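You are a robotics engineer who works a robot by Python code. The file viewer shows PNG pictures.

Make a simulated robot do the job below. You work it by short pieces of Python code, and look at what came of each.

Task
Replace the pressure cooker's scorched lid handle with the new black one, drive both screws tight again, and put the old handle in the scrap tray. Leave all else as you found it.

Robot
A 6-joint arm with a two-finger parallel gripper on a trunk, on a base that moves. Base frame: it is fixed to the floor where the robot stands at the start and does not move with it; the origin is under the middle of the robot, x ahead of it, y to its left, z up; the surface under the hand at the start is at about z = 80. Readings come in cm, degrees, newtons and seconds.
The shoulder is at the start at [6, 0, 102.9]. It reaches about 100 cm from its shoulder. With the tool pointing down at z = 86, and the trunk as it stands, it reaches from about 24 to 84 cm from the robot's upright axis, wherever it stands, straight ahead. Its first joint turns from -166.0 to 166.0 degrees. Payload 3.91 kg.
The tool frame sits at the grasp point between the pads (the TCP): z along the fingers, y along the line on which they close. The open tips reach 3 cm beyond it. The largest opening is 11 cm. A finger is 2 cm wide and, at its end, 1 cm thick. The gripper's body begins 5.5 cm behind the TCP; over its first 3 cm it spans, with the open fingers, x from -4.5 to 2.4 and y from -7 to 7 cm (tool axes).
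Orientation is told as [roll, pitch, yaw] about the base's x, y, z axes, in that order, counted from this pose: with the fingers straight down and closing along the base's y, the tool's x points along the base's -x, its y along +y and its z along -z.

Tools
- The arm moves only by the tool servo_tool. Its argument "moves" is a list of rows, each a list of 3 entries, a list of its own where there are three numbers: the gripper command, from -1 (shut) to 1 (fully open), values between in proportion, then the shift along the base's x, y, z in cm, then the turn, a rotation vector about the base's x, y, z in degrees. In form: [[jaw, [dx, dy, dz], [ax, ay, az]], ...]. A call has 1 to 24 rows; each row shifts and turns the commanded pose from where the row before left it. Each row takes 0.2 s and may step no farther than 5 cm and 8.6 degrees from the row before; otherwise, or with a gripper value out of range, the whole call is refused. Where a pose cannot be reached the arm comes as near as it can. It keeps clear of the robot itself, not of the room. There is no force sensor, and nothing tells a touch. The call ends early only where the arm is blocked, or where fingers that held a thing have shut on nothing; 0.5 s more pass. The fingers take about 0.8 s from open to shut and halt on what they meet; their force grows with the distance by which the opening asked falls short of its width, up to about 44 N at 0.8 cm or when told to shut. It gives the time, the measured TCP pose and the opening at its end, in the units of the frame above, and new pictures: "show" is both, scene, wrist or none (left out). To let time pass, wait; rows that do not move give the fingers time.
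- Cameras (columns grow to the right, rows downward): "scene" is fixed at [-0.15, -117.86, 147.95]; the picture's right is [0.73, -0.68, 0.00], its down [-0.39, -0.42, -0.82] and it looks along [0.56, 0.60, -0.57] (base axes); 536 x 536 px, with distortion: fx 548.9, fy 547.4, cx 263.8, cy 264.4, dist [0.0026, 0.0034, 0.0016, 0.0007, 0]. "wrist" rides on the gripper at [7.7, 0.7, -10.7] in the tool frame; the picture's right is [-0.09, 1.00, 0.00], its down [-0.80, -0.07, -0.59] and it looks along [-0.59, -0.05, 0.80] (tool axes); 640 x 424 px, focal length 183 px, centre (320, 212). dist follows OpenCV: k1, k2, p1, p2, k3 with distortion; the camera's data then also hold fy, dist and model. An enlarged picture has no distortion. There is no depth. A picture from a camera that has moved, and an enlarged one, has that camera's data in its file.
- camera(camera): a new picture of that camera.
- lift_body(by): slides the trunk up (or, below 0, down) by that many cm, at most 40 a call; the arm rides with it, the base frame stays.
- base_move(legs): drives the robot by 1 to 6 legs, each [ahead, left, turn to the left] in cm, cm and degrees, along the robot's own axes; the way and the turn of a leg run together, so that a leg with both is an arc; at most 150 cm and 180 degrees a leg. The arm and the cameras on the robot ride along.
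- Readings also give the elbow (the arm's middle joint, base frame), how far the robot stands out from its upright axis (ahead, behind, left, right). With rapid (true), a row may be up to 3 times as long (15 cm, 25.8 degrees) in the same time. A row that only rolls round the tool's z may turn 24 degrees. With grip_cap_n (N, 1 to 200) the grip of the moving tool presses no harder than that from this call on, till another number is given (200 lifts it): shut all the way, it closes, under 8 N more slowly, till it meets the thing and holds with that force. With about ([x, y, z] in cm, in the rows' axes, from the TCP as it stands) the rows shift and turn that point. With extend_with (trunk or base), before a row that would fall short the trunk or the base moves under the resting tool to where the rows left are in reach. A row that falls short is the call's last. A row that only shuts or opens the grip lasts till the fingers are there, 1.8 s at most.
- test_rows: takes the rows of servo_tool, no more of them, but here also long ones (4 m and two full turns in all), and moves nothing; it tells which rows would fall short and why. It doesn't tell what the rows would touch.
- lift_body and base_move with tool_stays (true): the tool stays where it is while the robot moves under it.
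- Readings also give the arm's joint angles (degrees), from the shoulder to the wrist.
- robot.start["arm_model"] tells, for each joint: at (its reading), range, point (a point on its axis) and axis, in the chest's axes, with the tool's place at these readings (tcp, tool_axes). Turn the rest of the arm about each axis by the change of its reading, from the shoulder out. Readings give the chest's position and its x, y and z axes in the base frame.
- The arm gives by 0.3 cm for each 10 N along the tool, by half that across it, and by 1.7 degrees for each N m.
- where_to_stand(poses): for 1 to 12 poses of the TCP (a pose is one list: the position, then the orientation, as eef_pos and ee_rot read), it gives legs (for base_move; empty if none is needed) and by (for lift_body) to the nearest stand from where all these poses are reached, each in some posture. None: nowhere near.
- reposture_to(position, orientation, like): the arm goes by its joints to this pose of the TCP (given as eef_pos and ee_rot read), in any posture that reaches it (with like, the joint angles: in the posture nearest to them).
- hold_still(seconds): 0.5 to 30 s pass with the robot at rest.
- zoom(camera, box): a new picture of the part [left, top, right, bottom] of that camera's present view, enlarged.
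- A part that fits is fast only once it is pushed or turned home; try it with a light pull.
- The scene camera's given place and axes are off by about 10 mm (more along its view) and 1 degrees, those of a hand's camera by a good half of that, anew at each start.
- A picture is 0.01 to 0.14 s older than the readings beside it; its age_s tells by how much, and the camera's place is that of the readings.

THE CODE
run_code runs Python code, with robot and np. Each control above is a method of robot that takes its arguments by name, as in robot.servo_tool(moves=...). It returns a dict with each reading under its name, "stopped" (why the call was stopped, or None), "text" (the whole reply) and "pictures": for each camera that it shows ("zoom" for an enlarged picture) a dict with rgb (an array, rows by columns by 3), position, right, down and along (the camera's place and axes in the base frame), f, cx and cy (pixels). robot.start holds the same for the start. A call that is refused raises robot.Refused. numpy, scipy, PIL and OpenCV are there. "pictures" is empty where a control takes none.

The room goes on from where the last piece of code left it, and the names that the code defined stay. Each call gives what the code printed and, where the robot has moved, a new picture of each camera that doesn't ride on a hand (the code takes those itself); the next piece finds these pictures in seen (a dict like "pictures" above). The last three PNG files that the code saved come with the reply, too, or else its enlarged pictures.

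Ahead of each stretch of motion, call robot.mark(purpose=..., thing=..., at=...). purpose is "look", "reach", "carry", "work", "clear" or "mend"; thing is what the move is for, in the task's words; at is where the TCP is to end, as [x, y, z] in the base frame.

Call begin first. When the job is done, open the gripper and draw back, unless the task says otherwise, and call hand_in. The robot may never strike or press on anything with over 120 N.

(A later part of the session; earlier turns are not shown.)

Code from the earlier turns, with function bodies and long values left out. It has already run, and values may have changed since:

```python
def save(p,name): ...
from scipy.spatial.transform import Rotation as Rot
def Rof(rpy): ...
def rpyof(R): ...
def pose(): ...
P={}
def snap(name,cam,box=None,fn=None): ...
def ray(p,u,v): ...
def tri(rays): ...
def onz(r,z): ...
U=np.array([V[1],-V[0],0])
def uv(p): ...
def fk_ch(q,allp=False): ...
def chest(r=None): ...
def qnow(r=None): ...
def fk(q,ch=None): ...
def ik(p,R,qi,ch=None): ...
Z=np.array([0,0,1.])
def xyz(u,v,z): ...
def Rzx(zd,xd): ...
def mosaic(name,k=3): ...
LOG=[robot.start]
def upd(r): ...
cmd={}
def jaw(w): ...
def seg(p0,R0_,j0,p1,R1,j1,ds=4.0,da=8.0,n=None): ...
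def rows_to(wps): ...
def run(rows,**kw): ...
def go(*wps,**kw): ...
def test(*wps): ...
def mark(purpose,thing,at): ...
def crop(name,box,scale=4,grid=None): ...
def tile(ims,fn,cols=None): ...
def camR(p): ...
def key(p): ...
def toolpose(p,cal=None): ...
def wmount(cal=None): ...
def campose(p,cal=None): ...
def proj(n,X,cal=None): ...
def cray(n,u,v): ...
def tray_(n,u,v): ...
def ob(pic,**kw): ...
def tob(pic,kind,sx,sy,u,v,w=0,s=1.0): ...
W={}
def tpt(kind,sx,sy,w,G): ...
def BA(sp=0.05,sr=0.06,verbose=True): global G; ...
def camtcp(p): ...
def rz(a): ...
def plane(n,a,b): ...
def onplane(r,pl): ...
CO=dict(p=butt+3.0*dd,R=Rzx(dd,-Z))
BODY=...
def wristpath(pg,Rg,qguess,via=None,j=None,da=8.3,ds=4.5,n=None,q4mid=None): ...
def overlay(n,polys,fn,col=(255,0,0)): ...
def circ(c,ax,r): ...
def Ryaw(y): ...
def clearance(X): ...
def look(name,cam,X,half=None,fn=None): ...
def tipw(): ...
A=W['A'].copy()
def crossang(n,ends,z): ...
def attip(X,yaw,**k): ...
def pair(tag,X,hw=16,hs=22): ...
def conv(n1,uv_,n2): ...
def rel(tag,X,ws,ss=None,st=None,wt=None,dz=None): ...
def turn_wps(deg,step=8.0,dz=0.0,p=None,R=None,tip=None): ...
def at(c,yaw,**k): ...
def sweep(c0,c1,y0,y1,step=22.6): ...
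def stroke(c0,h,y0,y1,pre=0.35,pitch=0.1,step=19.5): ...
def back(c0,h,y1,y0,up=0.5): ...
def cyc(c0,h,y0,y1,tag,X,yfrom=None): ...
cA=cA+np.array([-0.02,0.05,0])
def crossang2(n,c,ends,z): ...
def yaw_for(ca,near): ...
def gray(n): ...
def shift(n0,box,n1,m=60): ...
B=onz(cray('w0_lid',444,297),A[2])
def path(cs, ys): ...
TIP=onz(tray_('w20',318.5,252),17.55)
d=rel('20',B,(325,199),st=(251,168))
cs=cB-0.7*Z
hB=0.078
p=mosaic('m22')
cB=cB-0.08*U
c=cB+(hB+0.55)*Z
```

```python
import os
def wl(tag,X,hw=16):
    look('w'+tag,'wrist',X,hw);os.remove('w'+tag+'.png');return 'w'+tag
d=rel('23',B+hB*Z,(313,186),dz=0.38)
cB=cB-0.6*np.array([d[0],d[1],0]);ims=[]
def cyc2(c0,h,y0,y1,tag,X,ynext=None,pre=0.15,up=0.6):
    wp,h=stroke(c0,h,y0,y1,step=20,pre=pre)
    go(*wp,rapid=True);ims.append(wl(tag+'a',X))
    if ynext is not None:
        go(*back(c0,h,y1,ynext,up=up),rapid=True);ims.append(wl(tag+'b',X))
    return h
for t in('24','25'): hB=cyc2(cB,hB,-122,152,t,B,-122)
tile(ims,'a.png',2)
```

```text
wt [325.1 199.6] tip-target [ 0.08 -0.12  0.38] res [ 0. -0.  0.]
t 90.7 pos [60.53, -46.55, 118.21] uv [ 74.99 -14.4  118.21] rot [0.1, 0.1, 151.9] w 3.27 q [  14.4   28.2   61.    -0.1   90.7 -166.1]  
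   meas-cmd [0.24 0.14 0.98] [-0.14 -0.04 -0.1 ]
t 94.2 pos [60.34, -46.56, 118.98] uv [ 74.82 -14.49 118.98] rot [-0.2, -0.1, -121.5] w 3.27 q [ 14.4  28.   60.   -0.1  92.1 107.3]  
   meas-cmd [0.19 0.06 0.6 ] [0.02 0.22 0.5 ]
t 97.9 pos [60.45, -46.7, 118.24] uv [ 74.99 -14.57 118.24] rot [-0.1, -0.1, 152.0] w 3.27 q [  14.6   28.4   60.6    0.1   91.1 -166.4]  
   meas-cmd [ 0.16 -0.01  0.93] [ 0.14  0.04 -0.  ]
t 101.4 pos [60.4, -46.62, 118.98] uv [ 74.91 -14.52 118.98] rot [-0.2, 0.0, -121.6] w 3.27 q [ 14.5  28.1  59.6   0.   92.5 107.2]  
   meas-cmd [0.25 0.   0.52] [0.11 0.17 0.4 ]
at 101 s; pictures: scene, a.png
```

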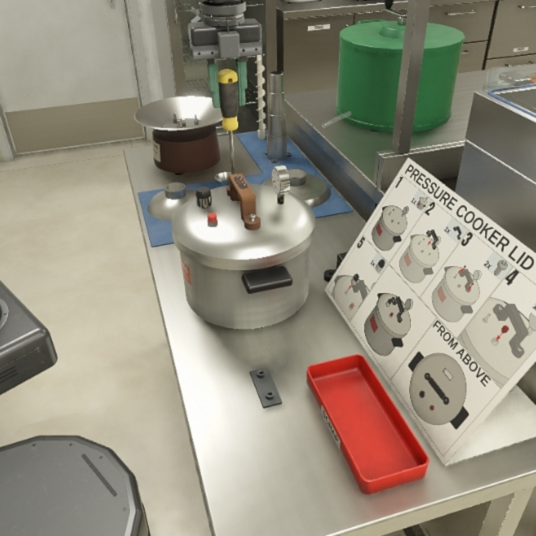

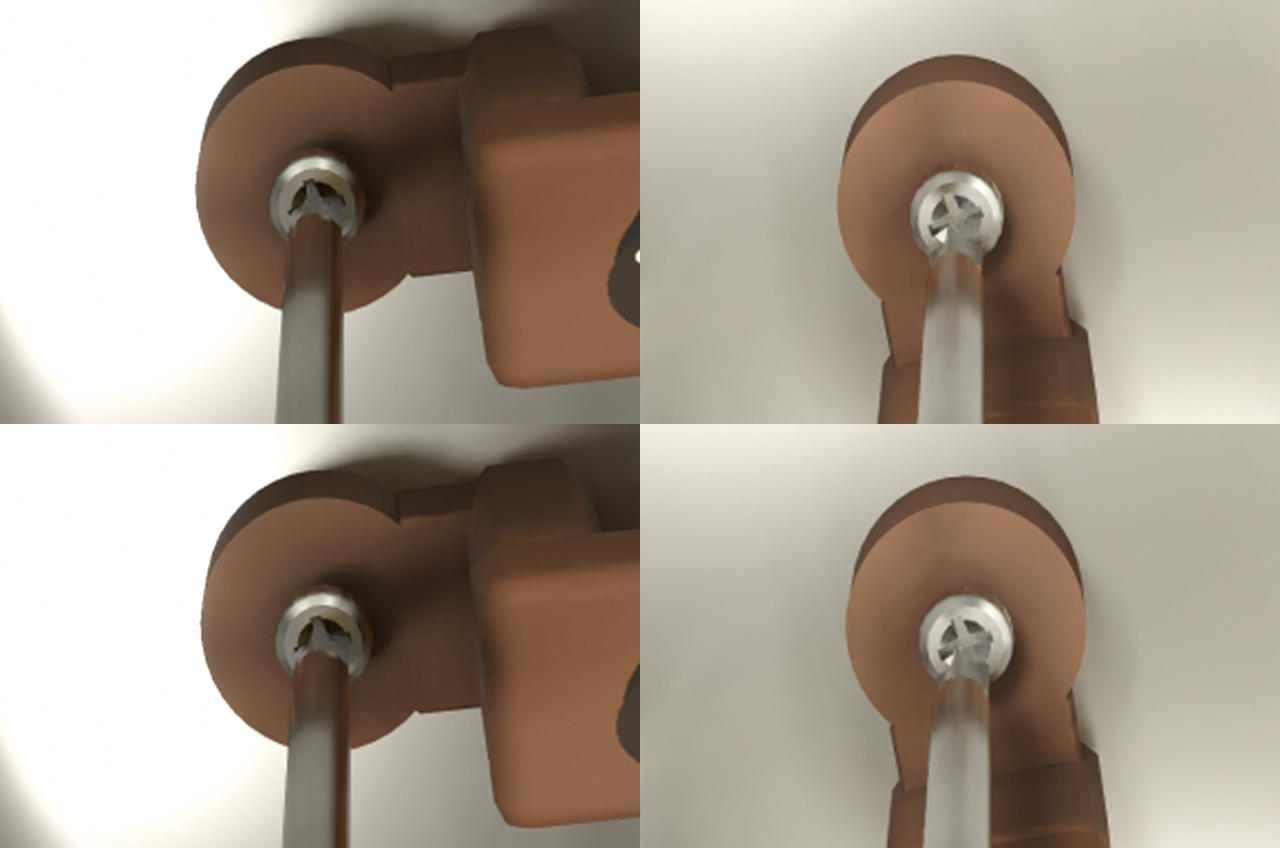

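```python
ims=[];cB=cB+np.array([-0.01,0.04,0])
for t,y0,yn in(('26',-121,-120),('27',-120,-120),('28',-120,-120)): hB=cyc2(cB,hB,y0,152,t,B,yn)
tile(ims,'a.png',2)
```

```text
t 105.2 pos [60.5, -46.57, 118.26] uv [ 74.97 -14.43 118.26] rot [0.2, -0.3, 152.2] w 3.27 q [  14.4   28.5   60.5   -0.1   91.4 -166.5]  
   meas-cmd [0.22 0.08 0.87] [-0.04  0.36  0.2 ]
t 108.7 pos [60.25, -46.55, 119.25] uv [ 74.74 -14.52 119.25] rot [-0.2, -0.1, -119.9] w 3.27 q [ 14.5  28.   59.4   0.   92.7 105.6]  
   meas-cmd [0.12 0.04 0.71] [0.01 0.22 0.1 ]
t 112.7 pos [60.48, -46.45, 118.3] uv [ 74.9  -14.33 118.3 ] rot [0.2, -0.1, 152.3] w 3.27 q [  14.3   28.4   60.5   -0.2   91.3 -166.6]  
   meas-cmd [0.2  0.2  0.84] [-0.13  0.18  0.3 ]
t 116.3 pos [60.31, -46.63, 119.39] uv [ 74.83 -14.57 119.39] rot [0.0, 0.1, -119.6] w 3.27 q [ 14.5  27.8  59.6   0.1  92.5 105.4]  
   meas-cmd [ 0.18 -0.04  0.78] [ 0.09 -0.05  0.4 ]
t 120.4 pos [60.52, -46.57, 118.45] uv [ 74.99 -14.42 118.45] rot [0.1, -0.2, 152.1] w 3.27 q [  14.5   28.4   60.3    0.    91.5 -166.4]  
   meas-cmd [0.24 0.08 0.91] [0.01 0.22 0.1 ]
t 123.8 pos [60.36, -46.43, 119.55] uv [ 74.78 -14.37 119.55] rot [-0.3, 0.0, -119.7] w 3.27 q [ 14.4  28.   59.    0.   93.1 105.5]  
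   meas-cmd [0.23 0.16 0.86] [0.15 0.26 0.3 ]
at 124 s; pictures: scene, a.png
```

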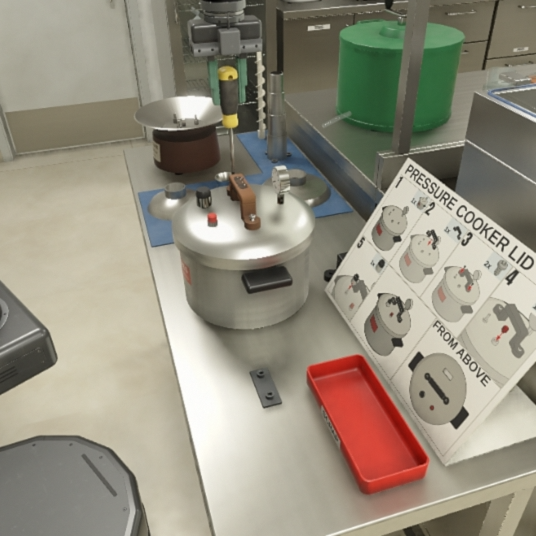

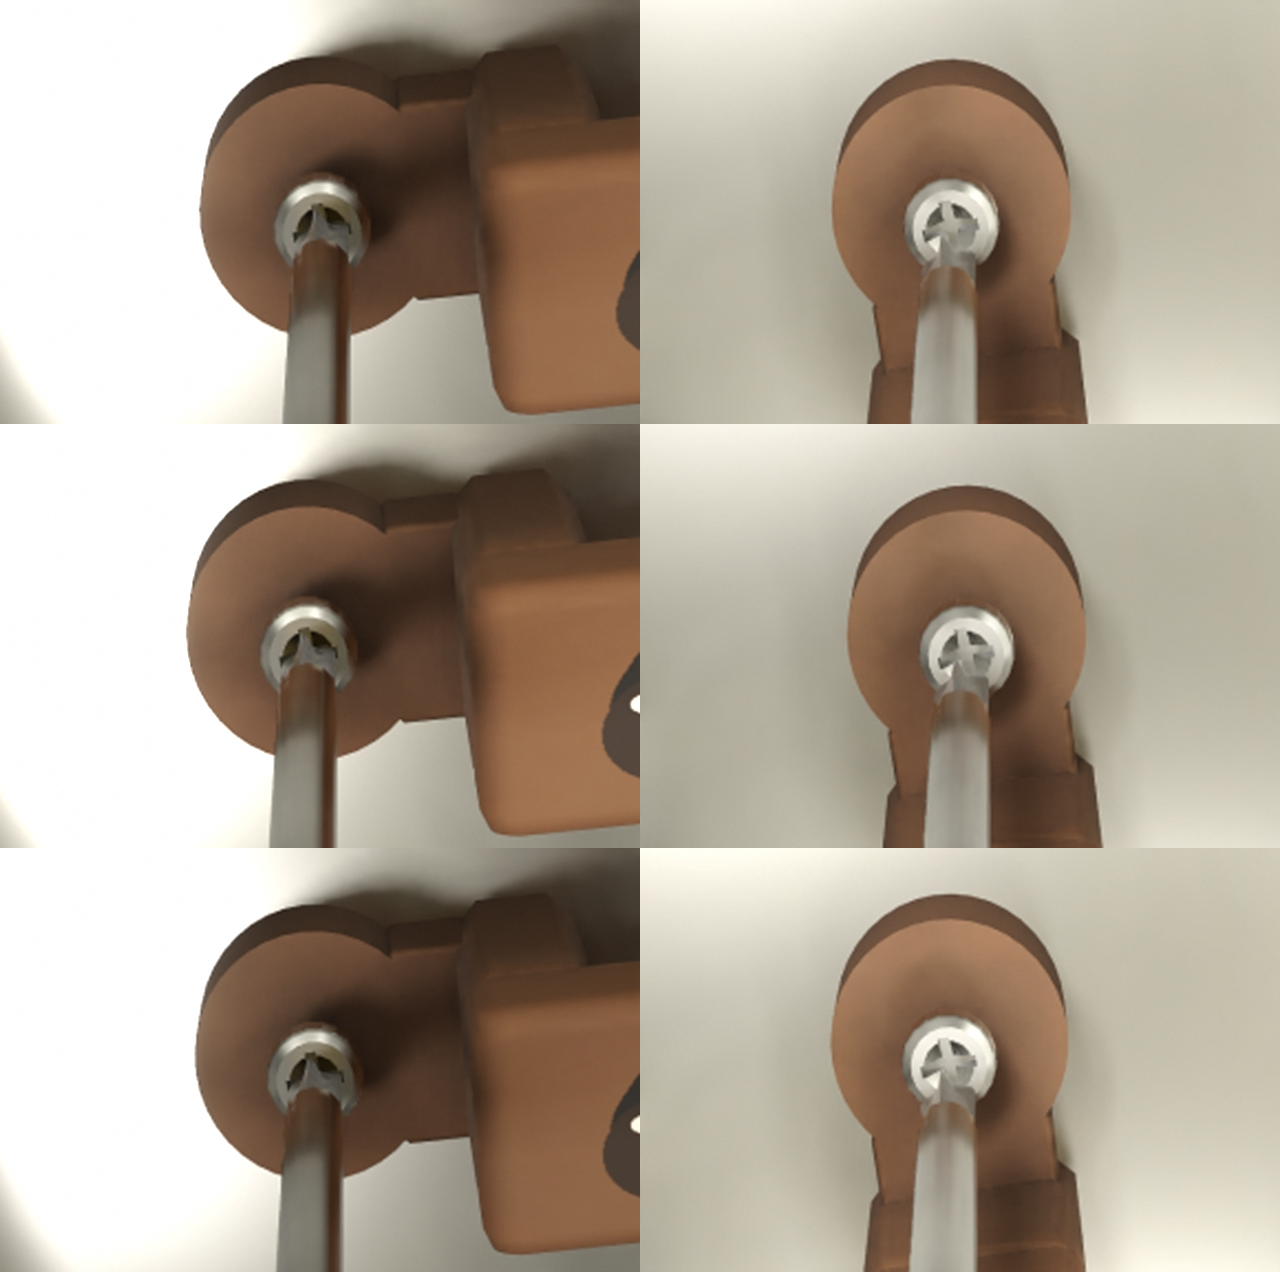

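```python
ims=[]
hB=cyc2(cB,hB,-120,140,'29',B,None,pre=0.3)
mark('clear','screwdriver',B+24*Z)
go(at(cB+3.0*Z,140,n=2));ims.append(wl('29b',B));ims.append(wl('29A',A));ims.append(wl('29h',(A+B)/2,45))
tile(ims,'a.png',2);look('s29','scene',A+0.5*Z,22)
```

```text
t 127.7 pos [60.59, -46.51, 118.4] uv [ 75.03 -14.34 118.4 ] rot [0.2, -0.2, 140.0] w 3.27 q [  14.4   28.3   60.3   -0.2   91.4 -154.3]  
   meas-cmd [0.31 0.17 0.94] [-0.02  0.28  0.  ]
t 128.4 pos [60.52, -46.67, 121.49] uv [ 75.03 -14.51 121.49] rot [0.2, -0.2, 139.9] w 3.27 q [  14.5   28.1   55.6   -0.1   96.4 -154.3]  
   meas-cmd [0.24 0.01 0.86] [-0.02  0.28 -0.1 ]
at 128 s; pictures: scene, a.png, s29.png
```

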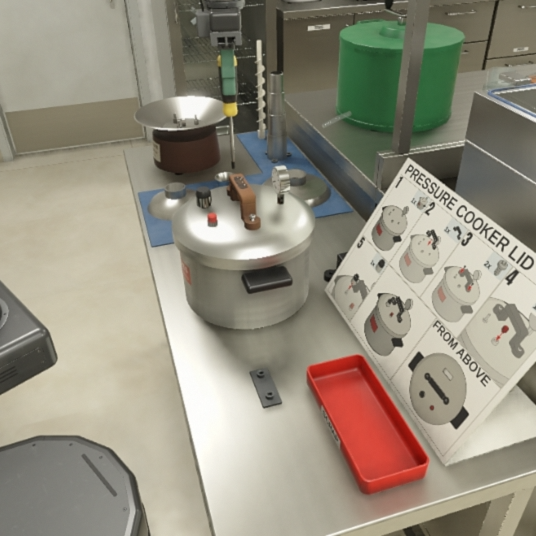

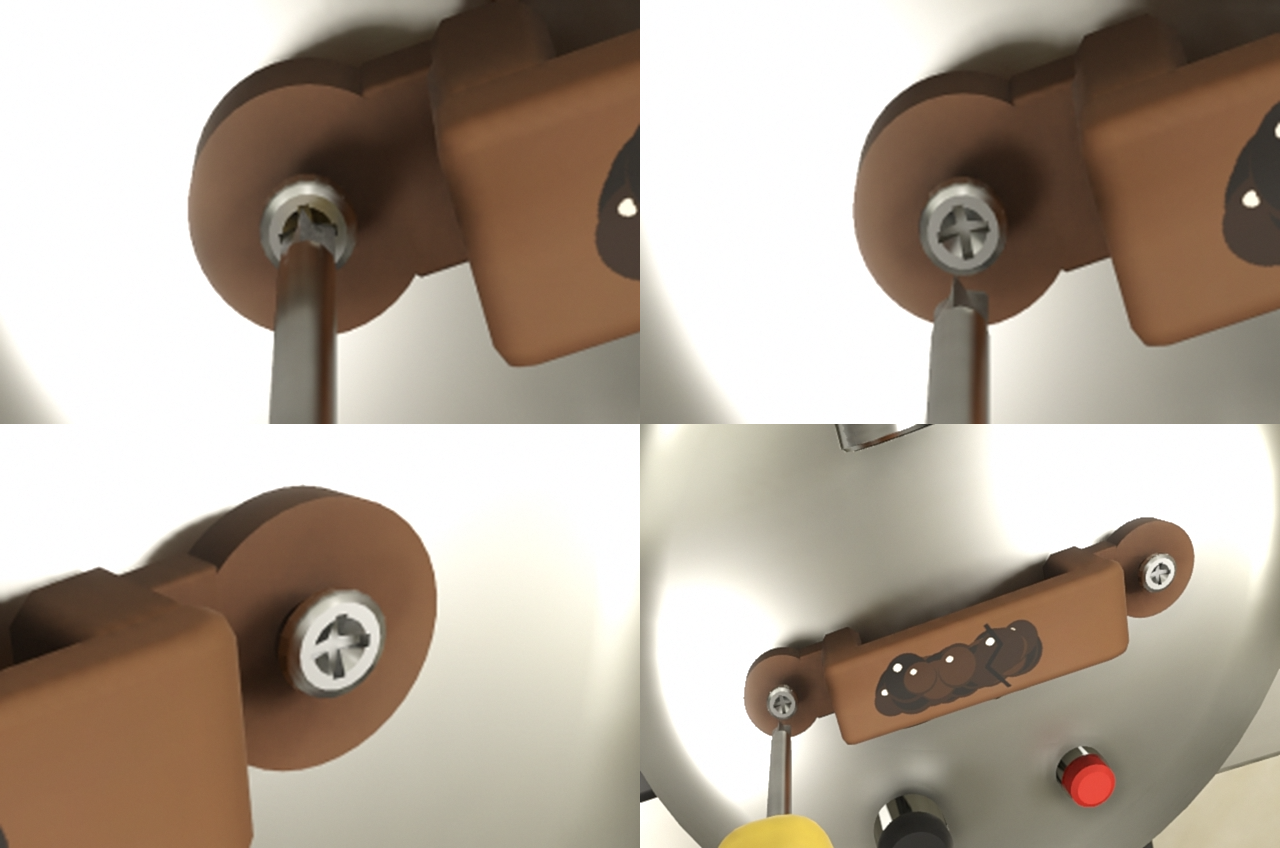

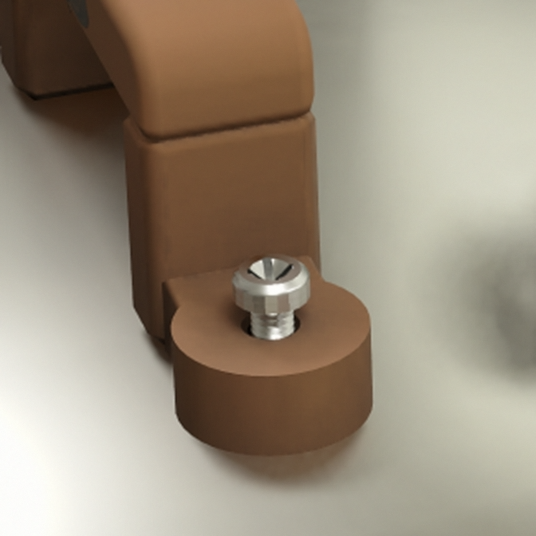

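```python
print(shift('s8',(170,340,380,470),'s29',20),shift('s8',(170,340,380,470),'s19b',20),shift('s17b',(232,268,308,312),'s29'))
def fitcirc(n,pix,z):
    X=np.array([onz(cray(n,*e),z) for e in pix])[:,:2];s=np.linalg.lstsq(np.c_[2*X,np.ones(len(X))],(X**2).sum(1),rcond=None)[0];r=np.sqrt(s[2]+s[:2]@s[:2]);return np.r_[s[:2],z],r
fc,r=fitcirc('w29b',[(214,210),(325,92),(372,106),(421,271),(355,323),(262,312),(250,125)],B[2]-0.4);print(uv(fc),r)
for hh in(0.3,0.4,0.5,0.6):print(hh,proj('w29b',fc+(0.4+hh)*Z))
ob('w29A',A2=(338,222,2));ob('s29',A2=(271,271,1.5));ob('m22',A2=(1214.5,405,1),h1=(1391,364),mat1=(812,558),mat2=(552,583),nh=(1047,25.5));ob('s0_new',nh=(195,293,2));ob('m20',mat1=(678,151));ob('w29h',red=(452,360))
ob('w29b',B2=(322,233,1.5))
BA(sp=0.1,sr=0.08)
```

```text
[0.14 0.   1.  ] [ 0.01 -0.62  1.  ] [ 1.71 -7.62  0.97]
[ 74.78 -14.57 100.28] 1.39761055166173
0.3 [324.33 230.03]
0.4 [324.31 232.25]
0.5 [324.3  234.49]
0.6 [324.28 236.75]
rms 0.5419191181777943 w [ 0.01  0.24  0.32 -0.1   0.02 -0.05] +- [0.03 0.02 0.08 0.05 0.07 0.09] 
s [ 1.23 -0.53 -0.06  0.72  1.14 -0.62] +- [0.14 0.15 0.19 0.1  0.08 0.09] 
G [ 2.34  2.53  4.6  -6.49  0.94  0.12  2.96]
h1 [ 41.43 -75.28  81.21] [ 70.83 -48.64  81.21] [0.05 0.05 0.1 ]
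h2 [ 43.61 -70.97  81.2 ] [ 70.84 -43.81  81.2 ] [0.05 0.05 0.1 ]
sdtip [ 24.15 -89.81  80.57] [ 61.92 -69.39  80.57] [0.1  0.18 0.24]
sdhole [ 33.04 -73.07  83.07] [ 62.34 -50.45  83.07] [0.06 0.06 0.11]
red [ 50.21 -52.54 100.93] [ 68.46 -24.38 100.93] [0.05 0.05 0.1 ]
wt [ 53.21 -46.48 102.53] [ 68.42 -17.62 102.53] [0.07 0.06 0.11]
mat1 [ 53.29 -24.71  80.42] [58.71  1.87 80.42] [0.09 0.11 0.19]
mat2 [65.65 -0.12 80.35] [58.71 29.38 80.35] [0.15 0.24 0.24]
shred [ 54.85 -95.63  83.83] [ 91.96 -60.8   83.83] [0.12 0.16 0.17]
shblk [ 56.   -93.11  83.89] [ 91.86 -58.03  83.89] [0.12 0.15 0.16]
A [ 54.72 -57.83 100.66] [ 74.86 -27.09 100.66] [0.05 0.04 0.09]
B [ 60.33 -46.61 100.72] [ 74.83 -14.54 100.72] [0.08 0.06 0.13]
A2 [ 54.68 -57.87 101.17] [ 74.85 -27.14 101.17] [0.05 0.05 0.09]
nh [ 72.65 -61.02  81.22] [ 92.31 -21.88  81.22] [0.09 0.08 0.14]
[ 28.45 -72.99  84.79  -1.4  -86.7  -52.1 ] [-0.02 -0.1  -0.08  0.   -0.01  0.  ]
[ 29.94 -75.18  89.16   0.2    0.1  -51.6 ] [ 0.01 -0.05  0.03 -0.01  0.    0.  ]
[  31.56  -75.67   92.83    0.      0.   -116.8 ] [ 0.01  0.11  0.12 -0.01 -0.03 -0.06]
[ 39.2  -42.16 117.73   0.1    0.    -7.  ] [-0.04  0.04  0.01 -0.05 -0.08  0.02]
[ 44.81 -69.29 117.81   0.     0.    -6.8 ] [ 0.06  0.02 -0.    0.08  0.08  0.03]
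[  46.12  -62.22  121.41   30.9     4.6  -139.4 ] [ 0.   -0.01 -0.07  0.02  0.02 -0.01]
[  60.34  -46.53  120.43   -0.1     0.1  -124.7 ] [-0.08  0.01 -0.   -0.01  0.03  0.02]
[ 60.52 -46.67 121.49   0.2   -0.2  139.9 ] [ 0.06 -0.01  0.07 -0.    0.    0.01]
[ 60.62 -46.68 118.76  -0.1    0.2  152.  ] [-0.01 -0.01 -0.06  0.   -0.04 -0.06]
big ('w29h', 'red', 452, 360, 1.0) [0.23 2.23]
big ('m1', 'f', -1, -1, 11, 763, 615, 1.5) [0.67 2.41]
at 128 s; pictures: none, as the robot has not moved
```

```python
cmd['p']=cmd['p']+np.array([0.2,0.08,0.8])
g=tri([cray('m20',1117,520),cray('m22',1100,243),cray('s0_h',450,118)]);GA=g[0];print(uv(GA),g[1])
def clr2(X): return min(clearance(X),np.linalg.norm(X-GA)-2.5,np.linalg.norm(X-W['wt'])-1.5)
COt=np.array([28.80,-73.68,81.57])
sv=dict(cmd);lift=dict(p=cmd['p']+3.0*Z);cmd['p']=lift['p']
wp=wristpath(COt+2.5*Z,CO['R'],[68,75,117,-15,-99,-3],via=xyz(56,-40,124))
cmd.update(sv)
for w in wp:
    t=w['p']+w['R']@TIP;print(w['q'],uv(w['p']),uv(t),round(clr2(t),1),uv(w['p']+w['R']@np.array([9.8,.7,-11])))
print(len(wp));test(lift,*wp)
```

```text
[ 82.07 -20.84 103.69] [0.08, 0.07, 0.02]
[  16.05   23.63   57.76   -0.48   93.83 -149.22] [ 73.68 -16.21 124.35] [ 75.05 -16.15 106.86] 1.9 [ 81.71 -20.3  136.04]
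[  17.52   19.46   63.91   -1.01   87.02 -144.  ] [ 72.46 -17.92 124.18] [ 75.29 -17.81 106.86] 1.9 [ 78.94 -23.05 136.4 ]
[  19.06   15.58   69.76   -1.54   80.19 -138.77] [ 71.28 -19.61 123.92] [ 75.58 -19.52 106.9 ] 1.9 [ 76.08 -25.66 136.48]
[  20.68   11.99   75.37   -2.08   73.32 -133.52] [ 70.15 -21.28 123.56] [ 75.88 -21.29 106.97] 2.0 [ 73.14 -28.12 136.28]
[  22.4     8.69   80.77   -2.62   66.39 -128.21] [ 69.05 -22.93 123.1 ] [ 76.16 -23.12 107.05] 2.1 [ 70.17 -30.41 135.76]
[  24.24    5.72   86.     -3.17   59.36 -122.83] [ 68.   -24.57 122.53] [ 76.42 -25.02 107.14] 2.1 [ 67.2  -32.54 134.91]
[  26.21    3.13   91.07   -3.73   52.21 -117.35] [ 66.99 -26.21 121.85] [ 76.62 -26.99 107.2 ] 2.7 [ 64.27 -34.51 133.73]
[  28.32    0.96   95.99   -4.3    44.9  -111.75] [ 66.01 -27.85 121.05] [ 76.75 -29.03 107.22] 4.2 [ 61.43 -36.32 132.22]
[  30.59   -0.71  100.75   -4.88   37.39 -106.01] [ 65.07 -29.49 120.12] [ 76.79 -31.14 107.16] 6.1 [ 58.7  -37.96 130.38]
[  33.04   -1.81  105.34   -5.48   29.67 -100.1 ] [ 64.17 -31.15 119.04] [ 76.74 -33.31 106.99] 7.5 [ 56.13 -39.44 128.21]
[ 35.66  -2.21 109.74  -6.11  21.69 -93.99] [ 63.31 -32.82 117.8 ] [ 76.6  -35.53 106.67] 8.7 [ 53.75 -40.79 125.73]
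[ 38.45  -1.8  113.88  -6.75  13.43 -87.67] [ 62.49 -34.51 116.38] [ 76.36 -37.78 106.14] 9.0 [ 51.6  -41.99 122.94]
[ 41.4   -0.48 117.73  -7.42   4.9  -81.14] [ 61.72 -36.21 114.77] [ 76.04 -40.05 105.38] 9.6 [ 49.7  -43.06 119.88]
[ 44.46   1.88 121.18  -8.1   -3.86 -74.42] [ 61.02 -37.9  112.97] [ 75.66 -42.29 104.33] 10.3 [ 48.09 -44.   116.58]
[ 47.57   5.3  124.17  -8.8  -12.8  -67.58] [ 60.39 -39.58 110.96] [ 75.24 -44.47 103.  ] 10.3 [ 46.76 -44.81 113.09]
[ 50.65   9.75 126.6   -9.5  -21.81 -60.69] [ 59.84 -41.22 108.78] [ 74.84 -46.55 101.39] 10.7 [ 45.74 -45.48 109.46]
[ 53.61  15.12 128.43 -10.2  -30.78 -53.81] [ 59.39 -42.8  106.45] [ 74.48 -48.51  99.55] 11.5 [ 45.01 -46.01 105.75]
[ 56.4   21.24 129.63 -10.89 -39.65 -47.03] [ 59.03 -44.31 103.98] [ 74.19 -50.34  97.52] 12.6 [ 44.57 -46.39 101.99]
[ 58.96  27.95 130.18 -11.57 -48.36 -40.36] [ 58.76 -45.74 101.41] [ 73.99 -52.06  95.37] 14.1 [ 44.4  -46.65  98.21]
[ 61.27  35.09 130.07 -12.24 -56.92 -33.81] [ 58.58 -47.1   98.73] [ 73.88 -53.67  93.16] 13.1 [ 44.48 -46.78  94.41]
[ 63.32  42.55 129.27 -12.9  -65.33 -27.37] [ 58.49 -48.39  95.95] [ 73.87 -55.2   90.94] 10.8 [ 44.83 -46.84  90.59]
[ 65.1   50.21 127.72 -13.54 -73.6  -21.04] [ 58.47 -49.62  93.08] [ 73.95 -56.67  88.76] 8.7 [ 45.45 -46.85  86.73]
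[ 66.61  58.   125.32 -14.18 -81.73 -14.81] [ 58.52 -50.78  90.12] [ 74.11 -58.08  86.69] 6.6 [ 46.32 -46.86  82.82]
[ 67.84  65.8  121.96 -14.8  -89.68  -8.73] [ 58.65 -51.87  87.1 ] [ 74.32 -59.43  84.79] 4.7 [ 47.46 -46.92  78.87]
[ 68.79  73.47 117.55 -15.39 -97.35  -2.86] [ 58.83 -52.89  84.07] [ 74.53 -60.67  83.15] 3.1 [ 48.83 -47.09  74.91]
25
Traceback (most recent call last):
  File "code45", line 11, in <module>
    print(len(wp));test(lift,*wp)
                   ~~~~^^^^^^^^^^
  File "code8", line 29, in test
    print(robot.test_rows(moves=rows_to(wps))['text'])
          ~~~~~~~~~~~~~~~^^^^^^^^^^^^^^^^^^^^
Refused: the rows must be a list of 1 to 24 entries
at 128 s; pictures: none, as the robot has not moved
```

```python
sv=dict(cmd);lift=dict(p=cmd['p']+3.0*Z);cmd['p']=lift['p']
wp=wristpath(COt+1.5*Z,CO['R'],[68,75,117,-15,-99,-3],via=xyz(55,-40,125),da=9.6)
cmd.update(sv)
t=robot.test_rows(moves=rows_to([lift,*wp]))['text'];print(len(wp),t)
if 'every row' in t:
    mark('carry','screwdriver',COt)
    go(lift,*wp,rapid=True)
    p=snap('w30','wrist',[200,100,440,260]);print(camtcp(p)[0]-cmd['p']);snap('s30','scene',[130,345,325,535])
```

```text
22 every row is in reach
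t 134.0 pos [28.77, -73.64, 83.28] uv [ 58.78 -52.87  83.28] rot [-1.3, -86.4, -51.9] w 3.26 q [ 68.8  74.6 117.3 -15.4 -98.   -3.3]  
   meas-cmd [-0.03  0.04  0.21] [0.23 0.27 0.14]
[0.12 0.02 0.33]
at 134 s; pictures: scene, w30.png, s30.png
```

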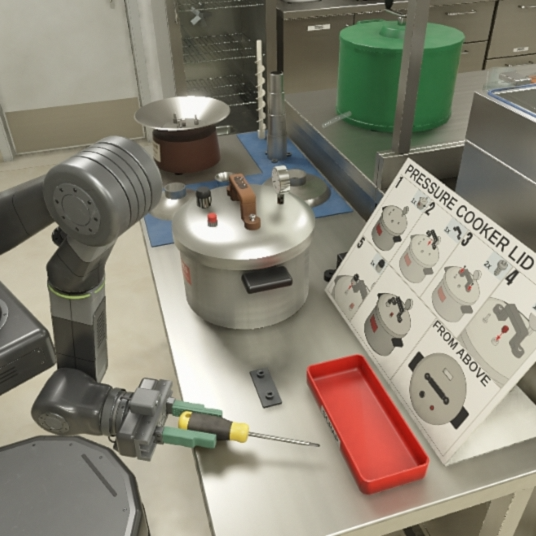

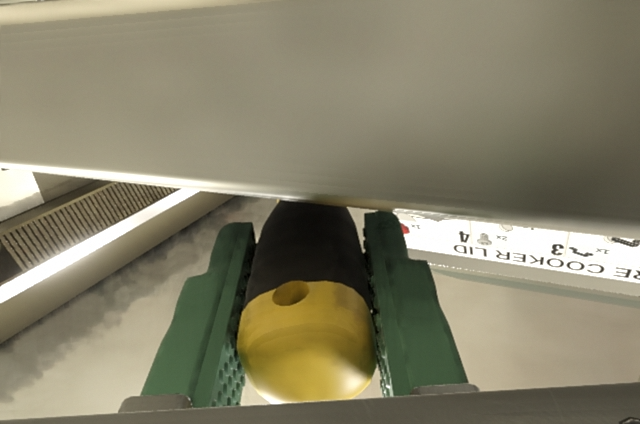

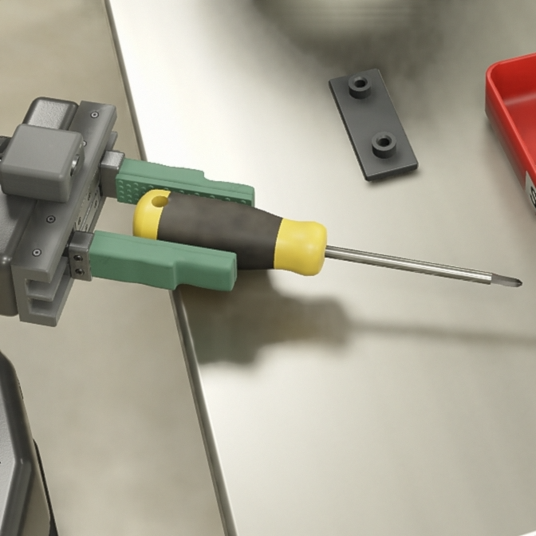

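```python
go(dict(p=COt-0.22*Z,n=2))
mark('clear','screwdriver',COt+3.5*Z)
go(dict(j=jaw(5.2)),dict(p=COt+3.5*Z,n=2))
snap('s31','scene',[130,345,325,535])
for a,b,c in(((864,396),(993,527),(1359,277)),((779,464),(1030,412),(1323,422))):
    t=tri([cray('m7',*a),cray('m1',*b),cray('m22',*c)]);print('side handle',uv(t[0]),t[1])
A=W['A'].copy();B=np.r_[W['B'][:2],A[2]];A2=W['A2'].copy()
wp=wristpath(np.r_[A2[:2],106.0],Ryaw(63.3),[28,30,80,0,70,-91],via=xyz(60,-45,118),j=jaw(2.6),da=9.5)
wp[0]['j']=jaw(5.2)
for w in wp:
    print(w['q'],uv(w['p']),round(min(clr2(w['p']+w['R']@b) for b in BODY),1))
test(*wp)
```

```text
t 134.8 pos [28.95, -73.76, 81.51] uv [ 59.   -52.89  81.51] rot [-1.9, -86.6, -51.3] w 3.26 q [ 68.5  77.5 115.5 -15.2 -99.3  -3.6]  
   meas-cmd [ 0.15 -0.08  0.16] [0.05 0.18 0.14]
t 136.0 pos [28.8, -73.67, 85.36] uv [ 58.82 -52.88  85.36] rot [-1.7, -86.6, -51.6] w 5.16 q [ 68.7  71.4 118.9 -15.2 -96.5  -2.8]  
   meas-cmd [-0.    0.01  0.29] [0.06 0.17 0.04]
side handle [ 78.61 -36.99  93.53] [0.07, 0.07, 0.01]
side handle [ 71.03 -37.04  93.64] [0.2, 0.15, 0.07]
[ 66.95  61.94 123.   -14.04 -86.22  -8.33] [ 59.03 -51.86  89.04] 7.1
[ 64.99  51.81 125.75 -13.04 -74.81 -14.27] [ 59.37 -50.67  92.88] 10.3
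[ 62.52  42.1  126.94 -11.99 -62.88 -20.48] [ 59.85 -49.33  96.46] 11.2
[ 59.6   33.19 126.76 -10.9  -50.49 -26.93] [ 60.49 -47.84  99.7 ] 10.1
[ 56.3   25.49 125.34  -9.78 -37.78 -33.54] [ 61.3  -46.2  102.54] 9.6
[ 52.8   19.41 122.84  -8.66 -25.04 -40.17] [ 62.27 -44.44 104.88] 9.6
[ 49.3   15.21 119.46  -7.57 -12.63 -46.63] [ 63.35 -42.62 106.68] 9.7
[ 45.99  12.87 115.44  -6.54  -0.85 -52.76] [ 64.52 -40.79 107.94] 8.9
[ 42.95  12.16 110.99  -5.57  10.18 -58.5 ] [ 65.73 -39.   108.73] 8.1
[ 40.21  12.78 106.24  -4.66  20.51 -63.87] [ 66.97 -37.24 109.12] 7.5
[ 37.73  14.47 101.28  -3.81  30.22 -68.93] [ 68.23 -35.52 109.19] 7.0
[ 35.49  17.02  96.14  -3.    39.44 -73.72] [ 69.5  -33.83 108.99] 6.1
[ 33.44  20.27  90.82  -2.22  48.25 -78.31] [ 70.8  -32.16 108.55] 4.7
[ 31.56  24.11  85.32  -1.48  56.75 -82.74] [ 72.12 -30.49 107.89] 3.5
[ 29.8   28.46  79.6   -0.75  65.03 -87.04] [ 73.47 -28.82 107.04] 2.6
[ 28.14  33.27  73.61  -0.04  73.14 -91.26] [ 74.85 -27.14 106.  ] 2.0
every row is in reach
at 136 s; pictures: scene, s31.png
```

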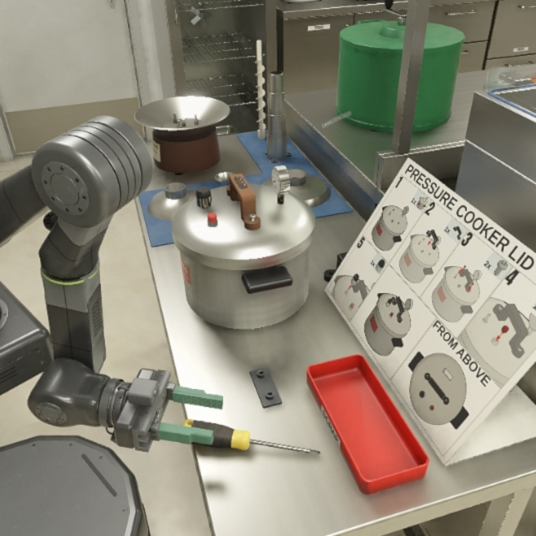

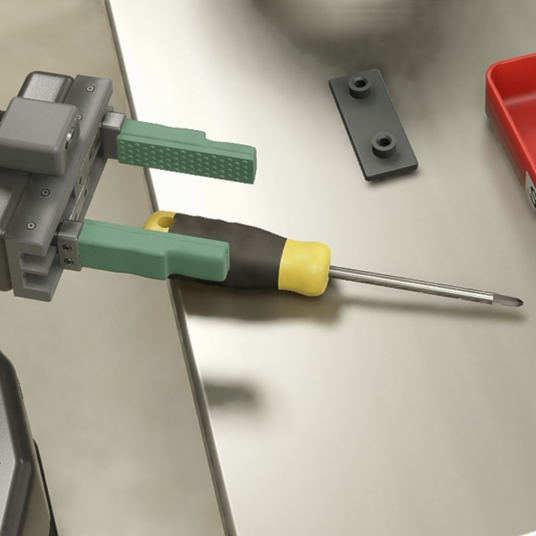

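```python
mark('reach','near screw',np.r_[A2[:2],103.5])
go(*wp,dict(p=np.r_[A2[:2],104.6],n=1),rapid=True)
pair('32',A2+0.3*Z,hw=35,hs=30)
```

```text
t 140.4 pos [54.88, -57.98, 104.84] uv [ 75.08 -27.15 104.84] rot [0.3, 0.2, 63.5] w 2.56 q [ 28.3  34.   74.2  -0.1  72.1 -91.6]  
   meas-cmd [ 0.2  -0.11  0.24] [-0.04  0.36  0.2 ]
camtcp-cmd [ 0.32 -0.06  0.09]
at 140 s; pictures: scene, pair32.png
```

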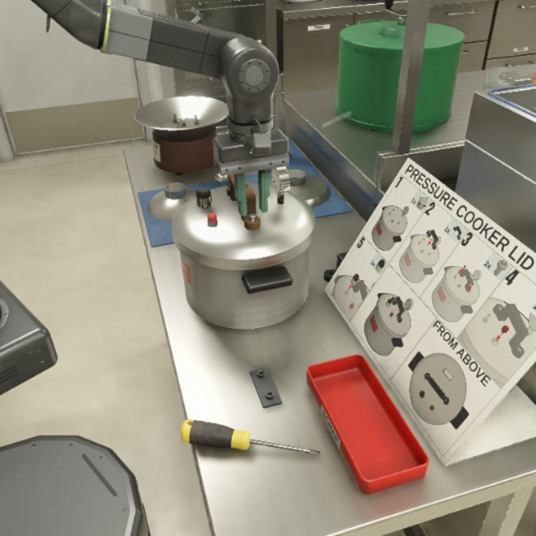

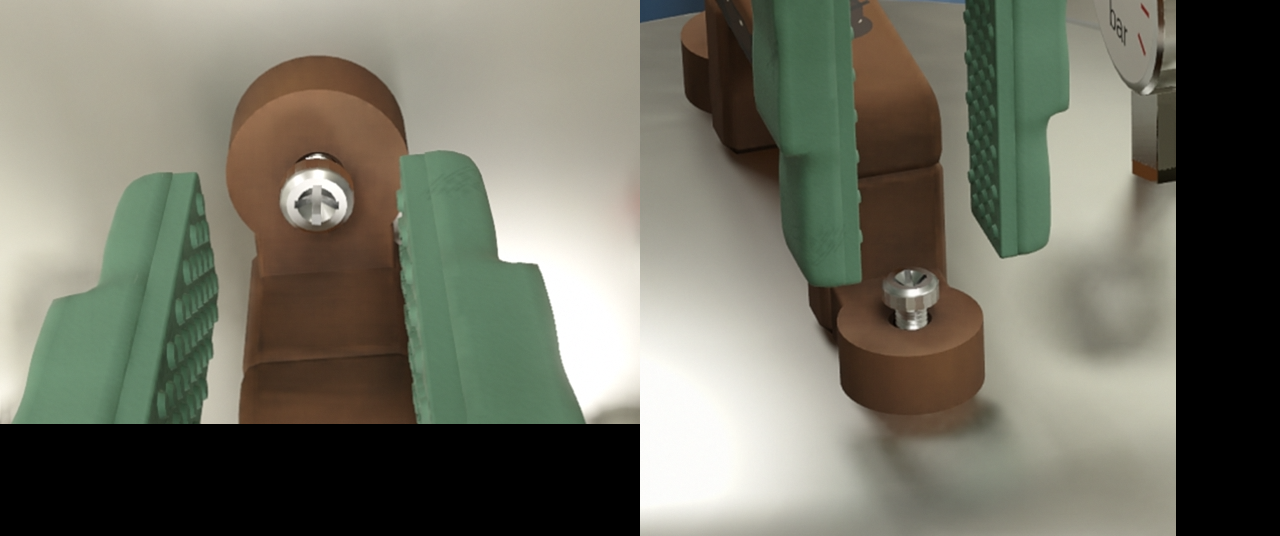

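```python
ob('w32',A2=(317,205,1.5))
for a in [(1,1,221,283),(1,-1,362,257),(-1,-1,332,213)]: tob('s32','f',*a,w=2.6,s=2)
for a in [(1,-1,196,172),(1,1,400,156)]: tob('w32','f',*a,w=2.6,s=3)
BA(sp=0.1,sr=0.08,verbose=False)
def intool(n,X):
    t,R=toolpose(P[n]);return R.T@(X-t)
print('screw in tool',intool('w32',W['A2']),W['A2'],'true-cmd',toolpose(P['w32'])[0]-cmd['p'])
```

```text
rms 0.5380765947767621 w [-0.    0.24  0.34 -0.1   0.03 -0.05] +- [0.03 0.02 0.08 0.05 0.07 0.09] 
s [ 1.25 -0.52 -0.1   0.73  1.14 -0.63] +- [0.14 0.15 0.18 0.09 0.08 0.09] 
G [ 2.33  2.53  4.6  -6.47  0.95  0.1   2.96]
big ('w29h', 'red', 452, 360, 1.0) [0.34 2.16]
big ('m1', 'f', -1, -1, 11, 763, 615, 1.5) [0.89 2.47]
screw in tool [-0.08  0.16  3.67] [ 54.69 -57.87 101.16] true-cmd [ 0.14 -0.13  0.23]
at 140 s; pictures: none, as the robot has not moved
```

```python
pSA=cmd['p']+cmd['R']@np.array([-0.08,0.16,1.32])
go(dict(p=pSA,n=2),dict(j=-1),grip_cap_n=18)
pair('33',A2+0.3*Z,hw=35,hs=30)
mark('carry','near screw',W['h2']+3.3*Z)
go(dict(p=pSA+2.0*Z,n=3))
pair('34',A2+1.2*Z,hw=35,hs=30)
```

```text
t 142.3 pos [54.77, -57.79, 103.46] uv [ 74.89 -27.03 103.46] rot [0.0, 0.2, 63.5] w 0.99 q [ 28.3  34.3  75.9  -0.1  69.7 -91.5]  
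   meas-cmd [ 0.19 -0.06  0.18] [-0.18  0.09  0.2 ]
camtcp-cmd [0.18 0.   0.14]
t 143.3 pos [54.57, -57.95, 105.45] uv [ 74.79 -27.26 105.45] rot [0.1, 0.2, 63.5] w 0.97 q [ 28.3  33.2  74.3  -0.2  72.6 -91.6]  
   meas-cmd [-0.01 -0.22  0.17] [-0.13  0.18  0.2 ]
camtcp-cmd [ 0.14 -0.09  0.11]
at 143 s; pictures: scene, pair33.png, pair34.png
```

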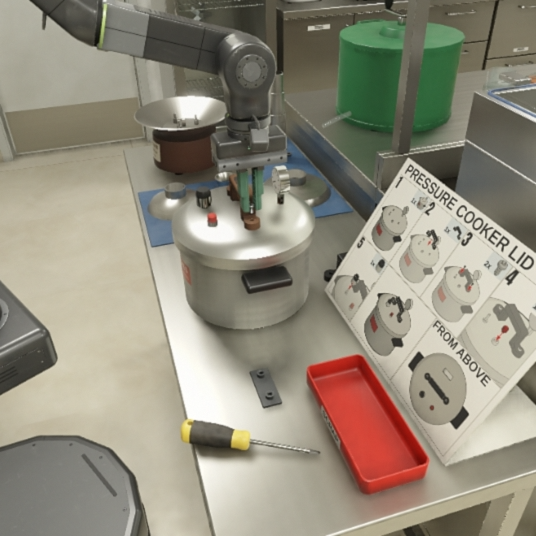

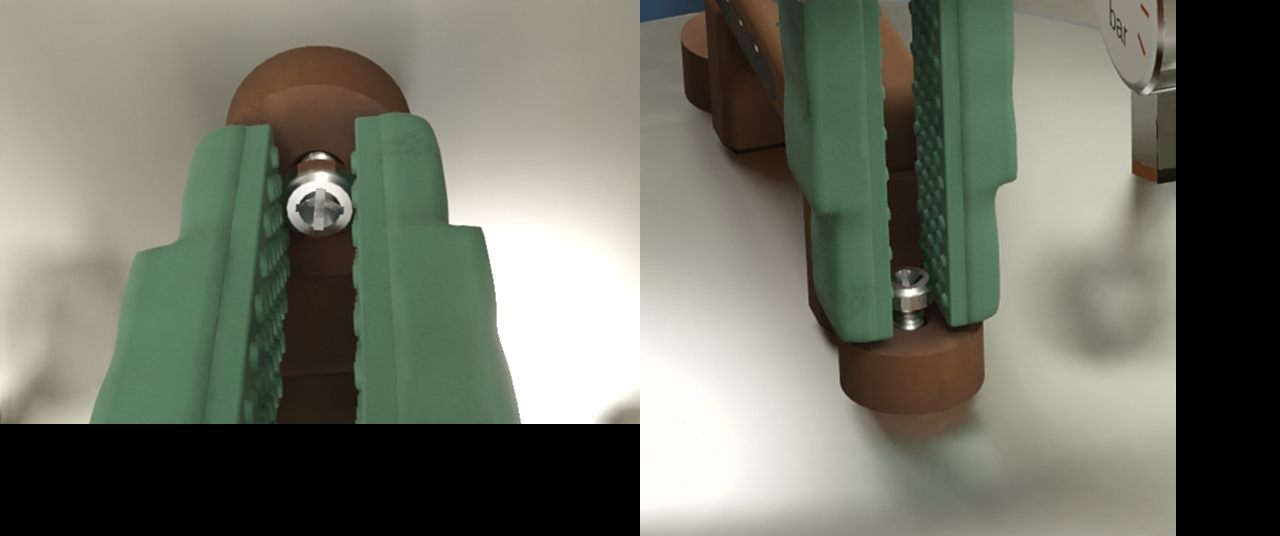

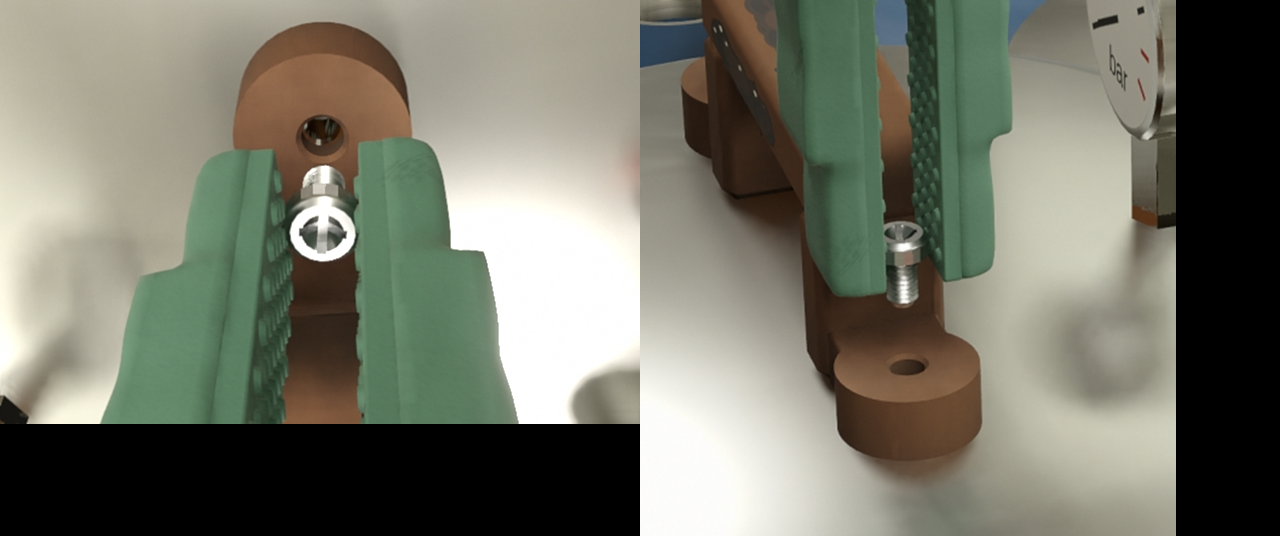

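```python
t=tri([tray_('w34',322.5,233),tray_('s34',263,233)]);print('head top',t);SH=t[0]
print('tip',tri([tray_('w34',324,184),tray_('s34',263,297)]))
ob('w34',HA=(322,138,1.5));ob('s34',HA=(268,364,1.5))
BODY=np.array([[x,y,z] for x in(-2.4,2.4) for y in(-6,0,6) for z in(-5.5,-10.5)]+[[x,y,z] for x in(-4.5,) for y in(-1.5,1.5) for z in(-5.5,-10.5)]+[[x,y,3] for x in(-1,1) for y in(-2,2)]+[[9.8,0.7,-11],[7,0.7,-9],[0,0,3.9]])
def bez(pts_,R1=None,j=None,ds=4.0,da=8.0):
    pts_=[cmd['p']]+[np.array(p,float) for p in pts_];R1=cmd['R'] if R1 is None else R1
    from scipy.special import comb
    S=np.linspace(0,1,201);k=len(pts_)-1;C=sum(comb(k,i)*((1-S)**(k-i)*S**i)[:,None]*pts_[i] for i in range(k+1))
    L=np.r_[0,np.cumsum(np.linalg.norm(np.diff(C,axis=0),axis=1))]
    rv=np.array([0,0,R1],float) if np.isscalar(R1) else Rot.from_matrix(R1@cmd['R'].T).as_rotvec(degrees=True)
    n=int(np.ceil(max(L[-1]/ds,np.linalg.norm(rv)/da)));out=[]
    for i in range(1,n+1):
        out.append(dict(p=np.array([np.interp(L[-1]*i/n,L,C[:,a]) for a in range(3)]),R=Rot.from_rotvec(rv*i/n,degrees=True).as_matrix()@cmd['R'],n=1))
        if j is not None:out[-1]['j']=j
    return out
def chk(wp,pr=True):
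    m=[]
    for w in wp:
        m.append(min(clr2(w['p']+w['R']@b) for b in BODY))
        if pr:print(uv(w['p']),rpyof(w['R']),round(m[-1],1))
    return m
H2=W['h2'].copy();H1=W['h1'].copy()
OFF=np.array([0.12,-0.08,0.17])
wp=bez([xyz(73,-42,109),xyz(70.84,-46,104),H2+(3.8+0.6)*Z-OFF]);m=chk(wp)
if min(m)>1.2:
    go(*wp);pair('35',H2+0.5*Z,hw=35,hs=30)
```

```text
head top (array([0.04, 0.01, 2.21]), [0.0, 0.0])
tip (array([0.01, 0.03, 3.6 ]), [0.02, 0.02])
[ 74.23 -30.82 106.07] [-0.  -0.  63.3] 2.2
[ 73.66 -34.62 106.43] [-0.  -0.  63.3] 4.6
[ 72.97 -38.38 105.96] [-0.  -0.  63.3] 6.0
[ 72.2  -41.58 104.03] [-0.  -0.  63.3] 6.3
[ 71.56 -43.45 100.74] [-0.  -0.  63.3] 5.2
[ 71.15 -44.2   96.98] [-0.  -0.  63.3] 5.2
[ 70.9  -44.35  93.13] [-0.  -0.  63.3] 4.1
[ 70.76 -44.17  89.27] [-0.  -0.  63.3] 1.7
[ 70.7  -43.79  85.43] [-0.  -0.  63.3] 1.3
t 145.6 pos [43.6, -70.82, 85.66] uv [ 70.77 -43.69  85.66] rot [0.2, 0.2, 63.4] w 0.96 q [  46.7   50.7   81.4   -0.3   47.9 -109.8]  
   meas-cmd [0.11 0.07 0.23] [-0.09  0.27  0.1 ]
camtcp-cmd [0.38 0.16 0.09]
at 146 s; pictures: scene, pair35.png
```

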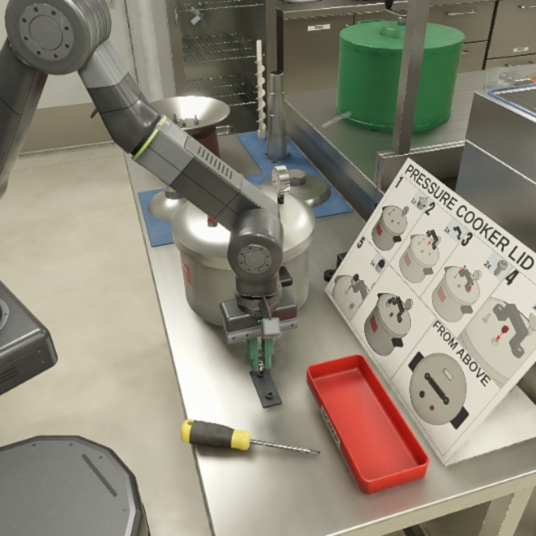

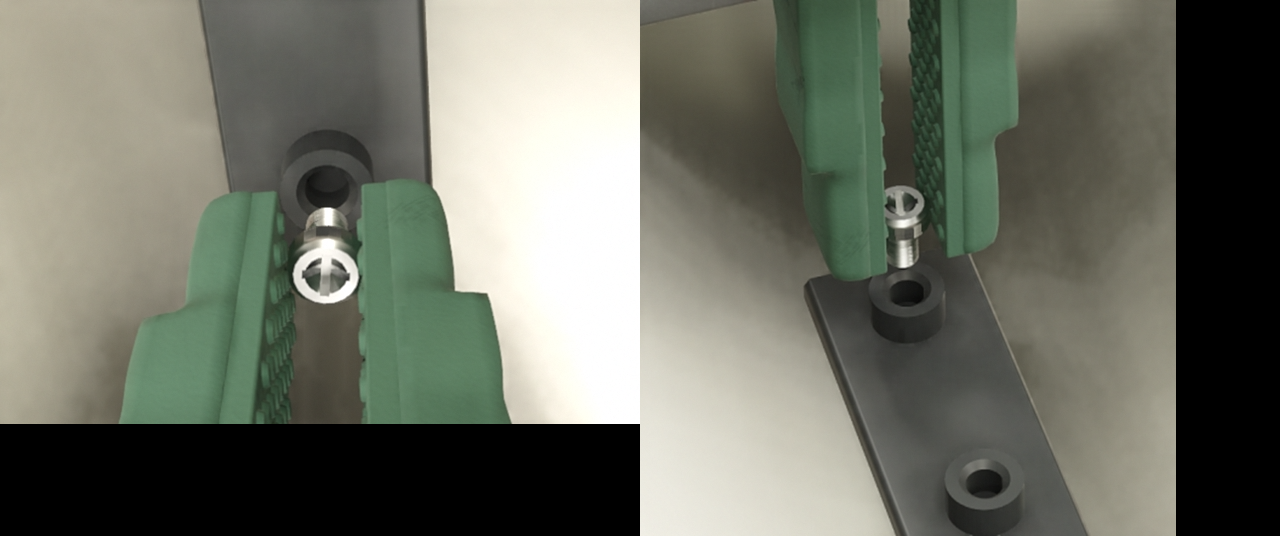

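```python
d=rel('35',H2,(326,190),(267,291),(262,203),wt=(325.5,275))
ob('w35',h2=(326,190,1.5))
if np.hypot(d[0],d[1])<0.4:
    p1=cmd['p']-d+(1.4+0.15)*Z;pH2=p1-(0.15+0.48)*Z
    go(dict(p=p1,n=1),dict(p=pH2,n=2));pair('36',H2+0.5*Z,hw=35,hs=30)
```

```text
wt [325.5 275. ] tip-target [0.1  0.19 2.07] res [-0.73 -0.34 -1.05 -0.27]
t 146.6 pos [43.55, -71.1, 84.51] uv [ 70.85 -43.96  84.51] rot [0.1, 0.2, 63.4] w 0.96 q [  47.    51.9   81.3   -0.2   46.8 -110.2]  
   meas-cmd [ 0.16 -0.02  0.24] [-0.13  0.18  0.1 ]
camtcp-cmd [0.16 0.05 0.19]
at 147 s; pictures: scene, pair36.png
```

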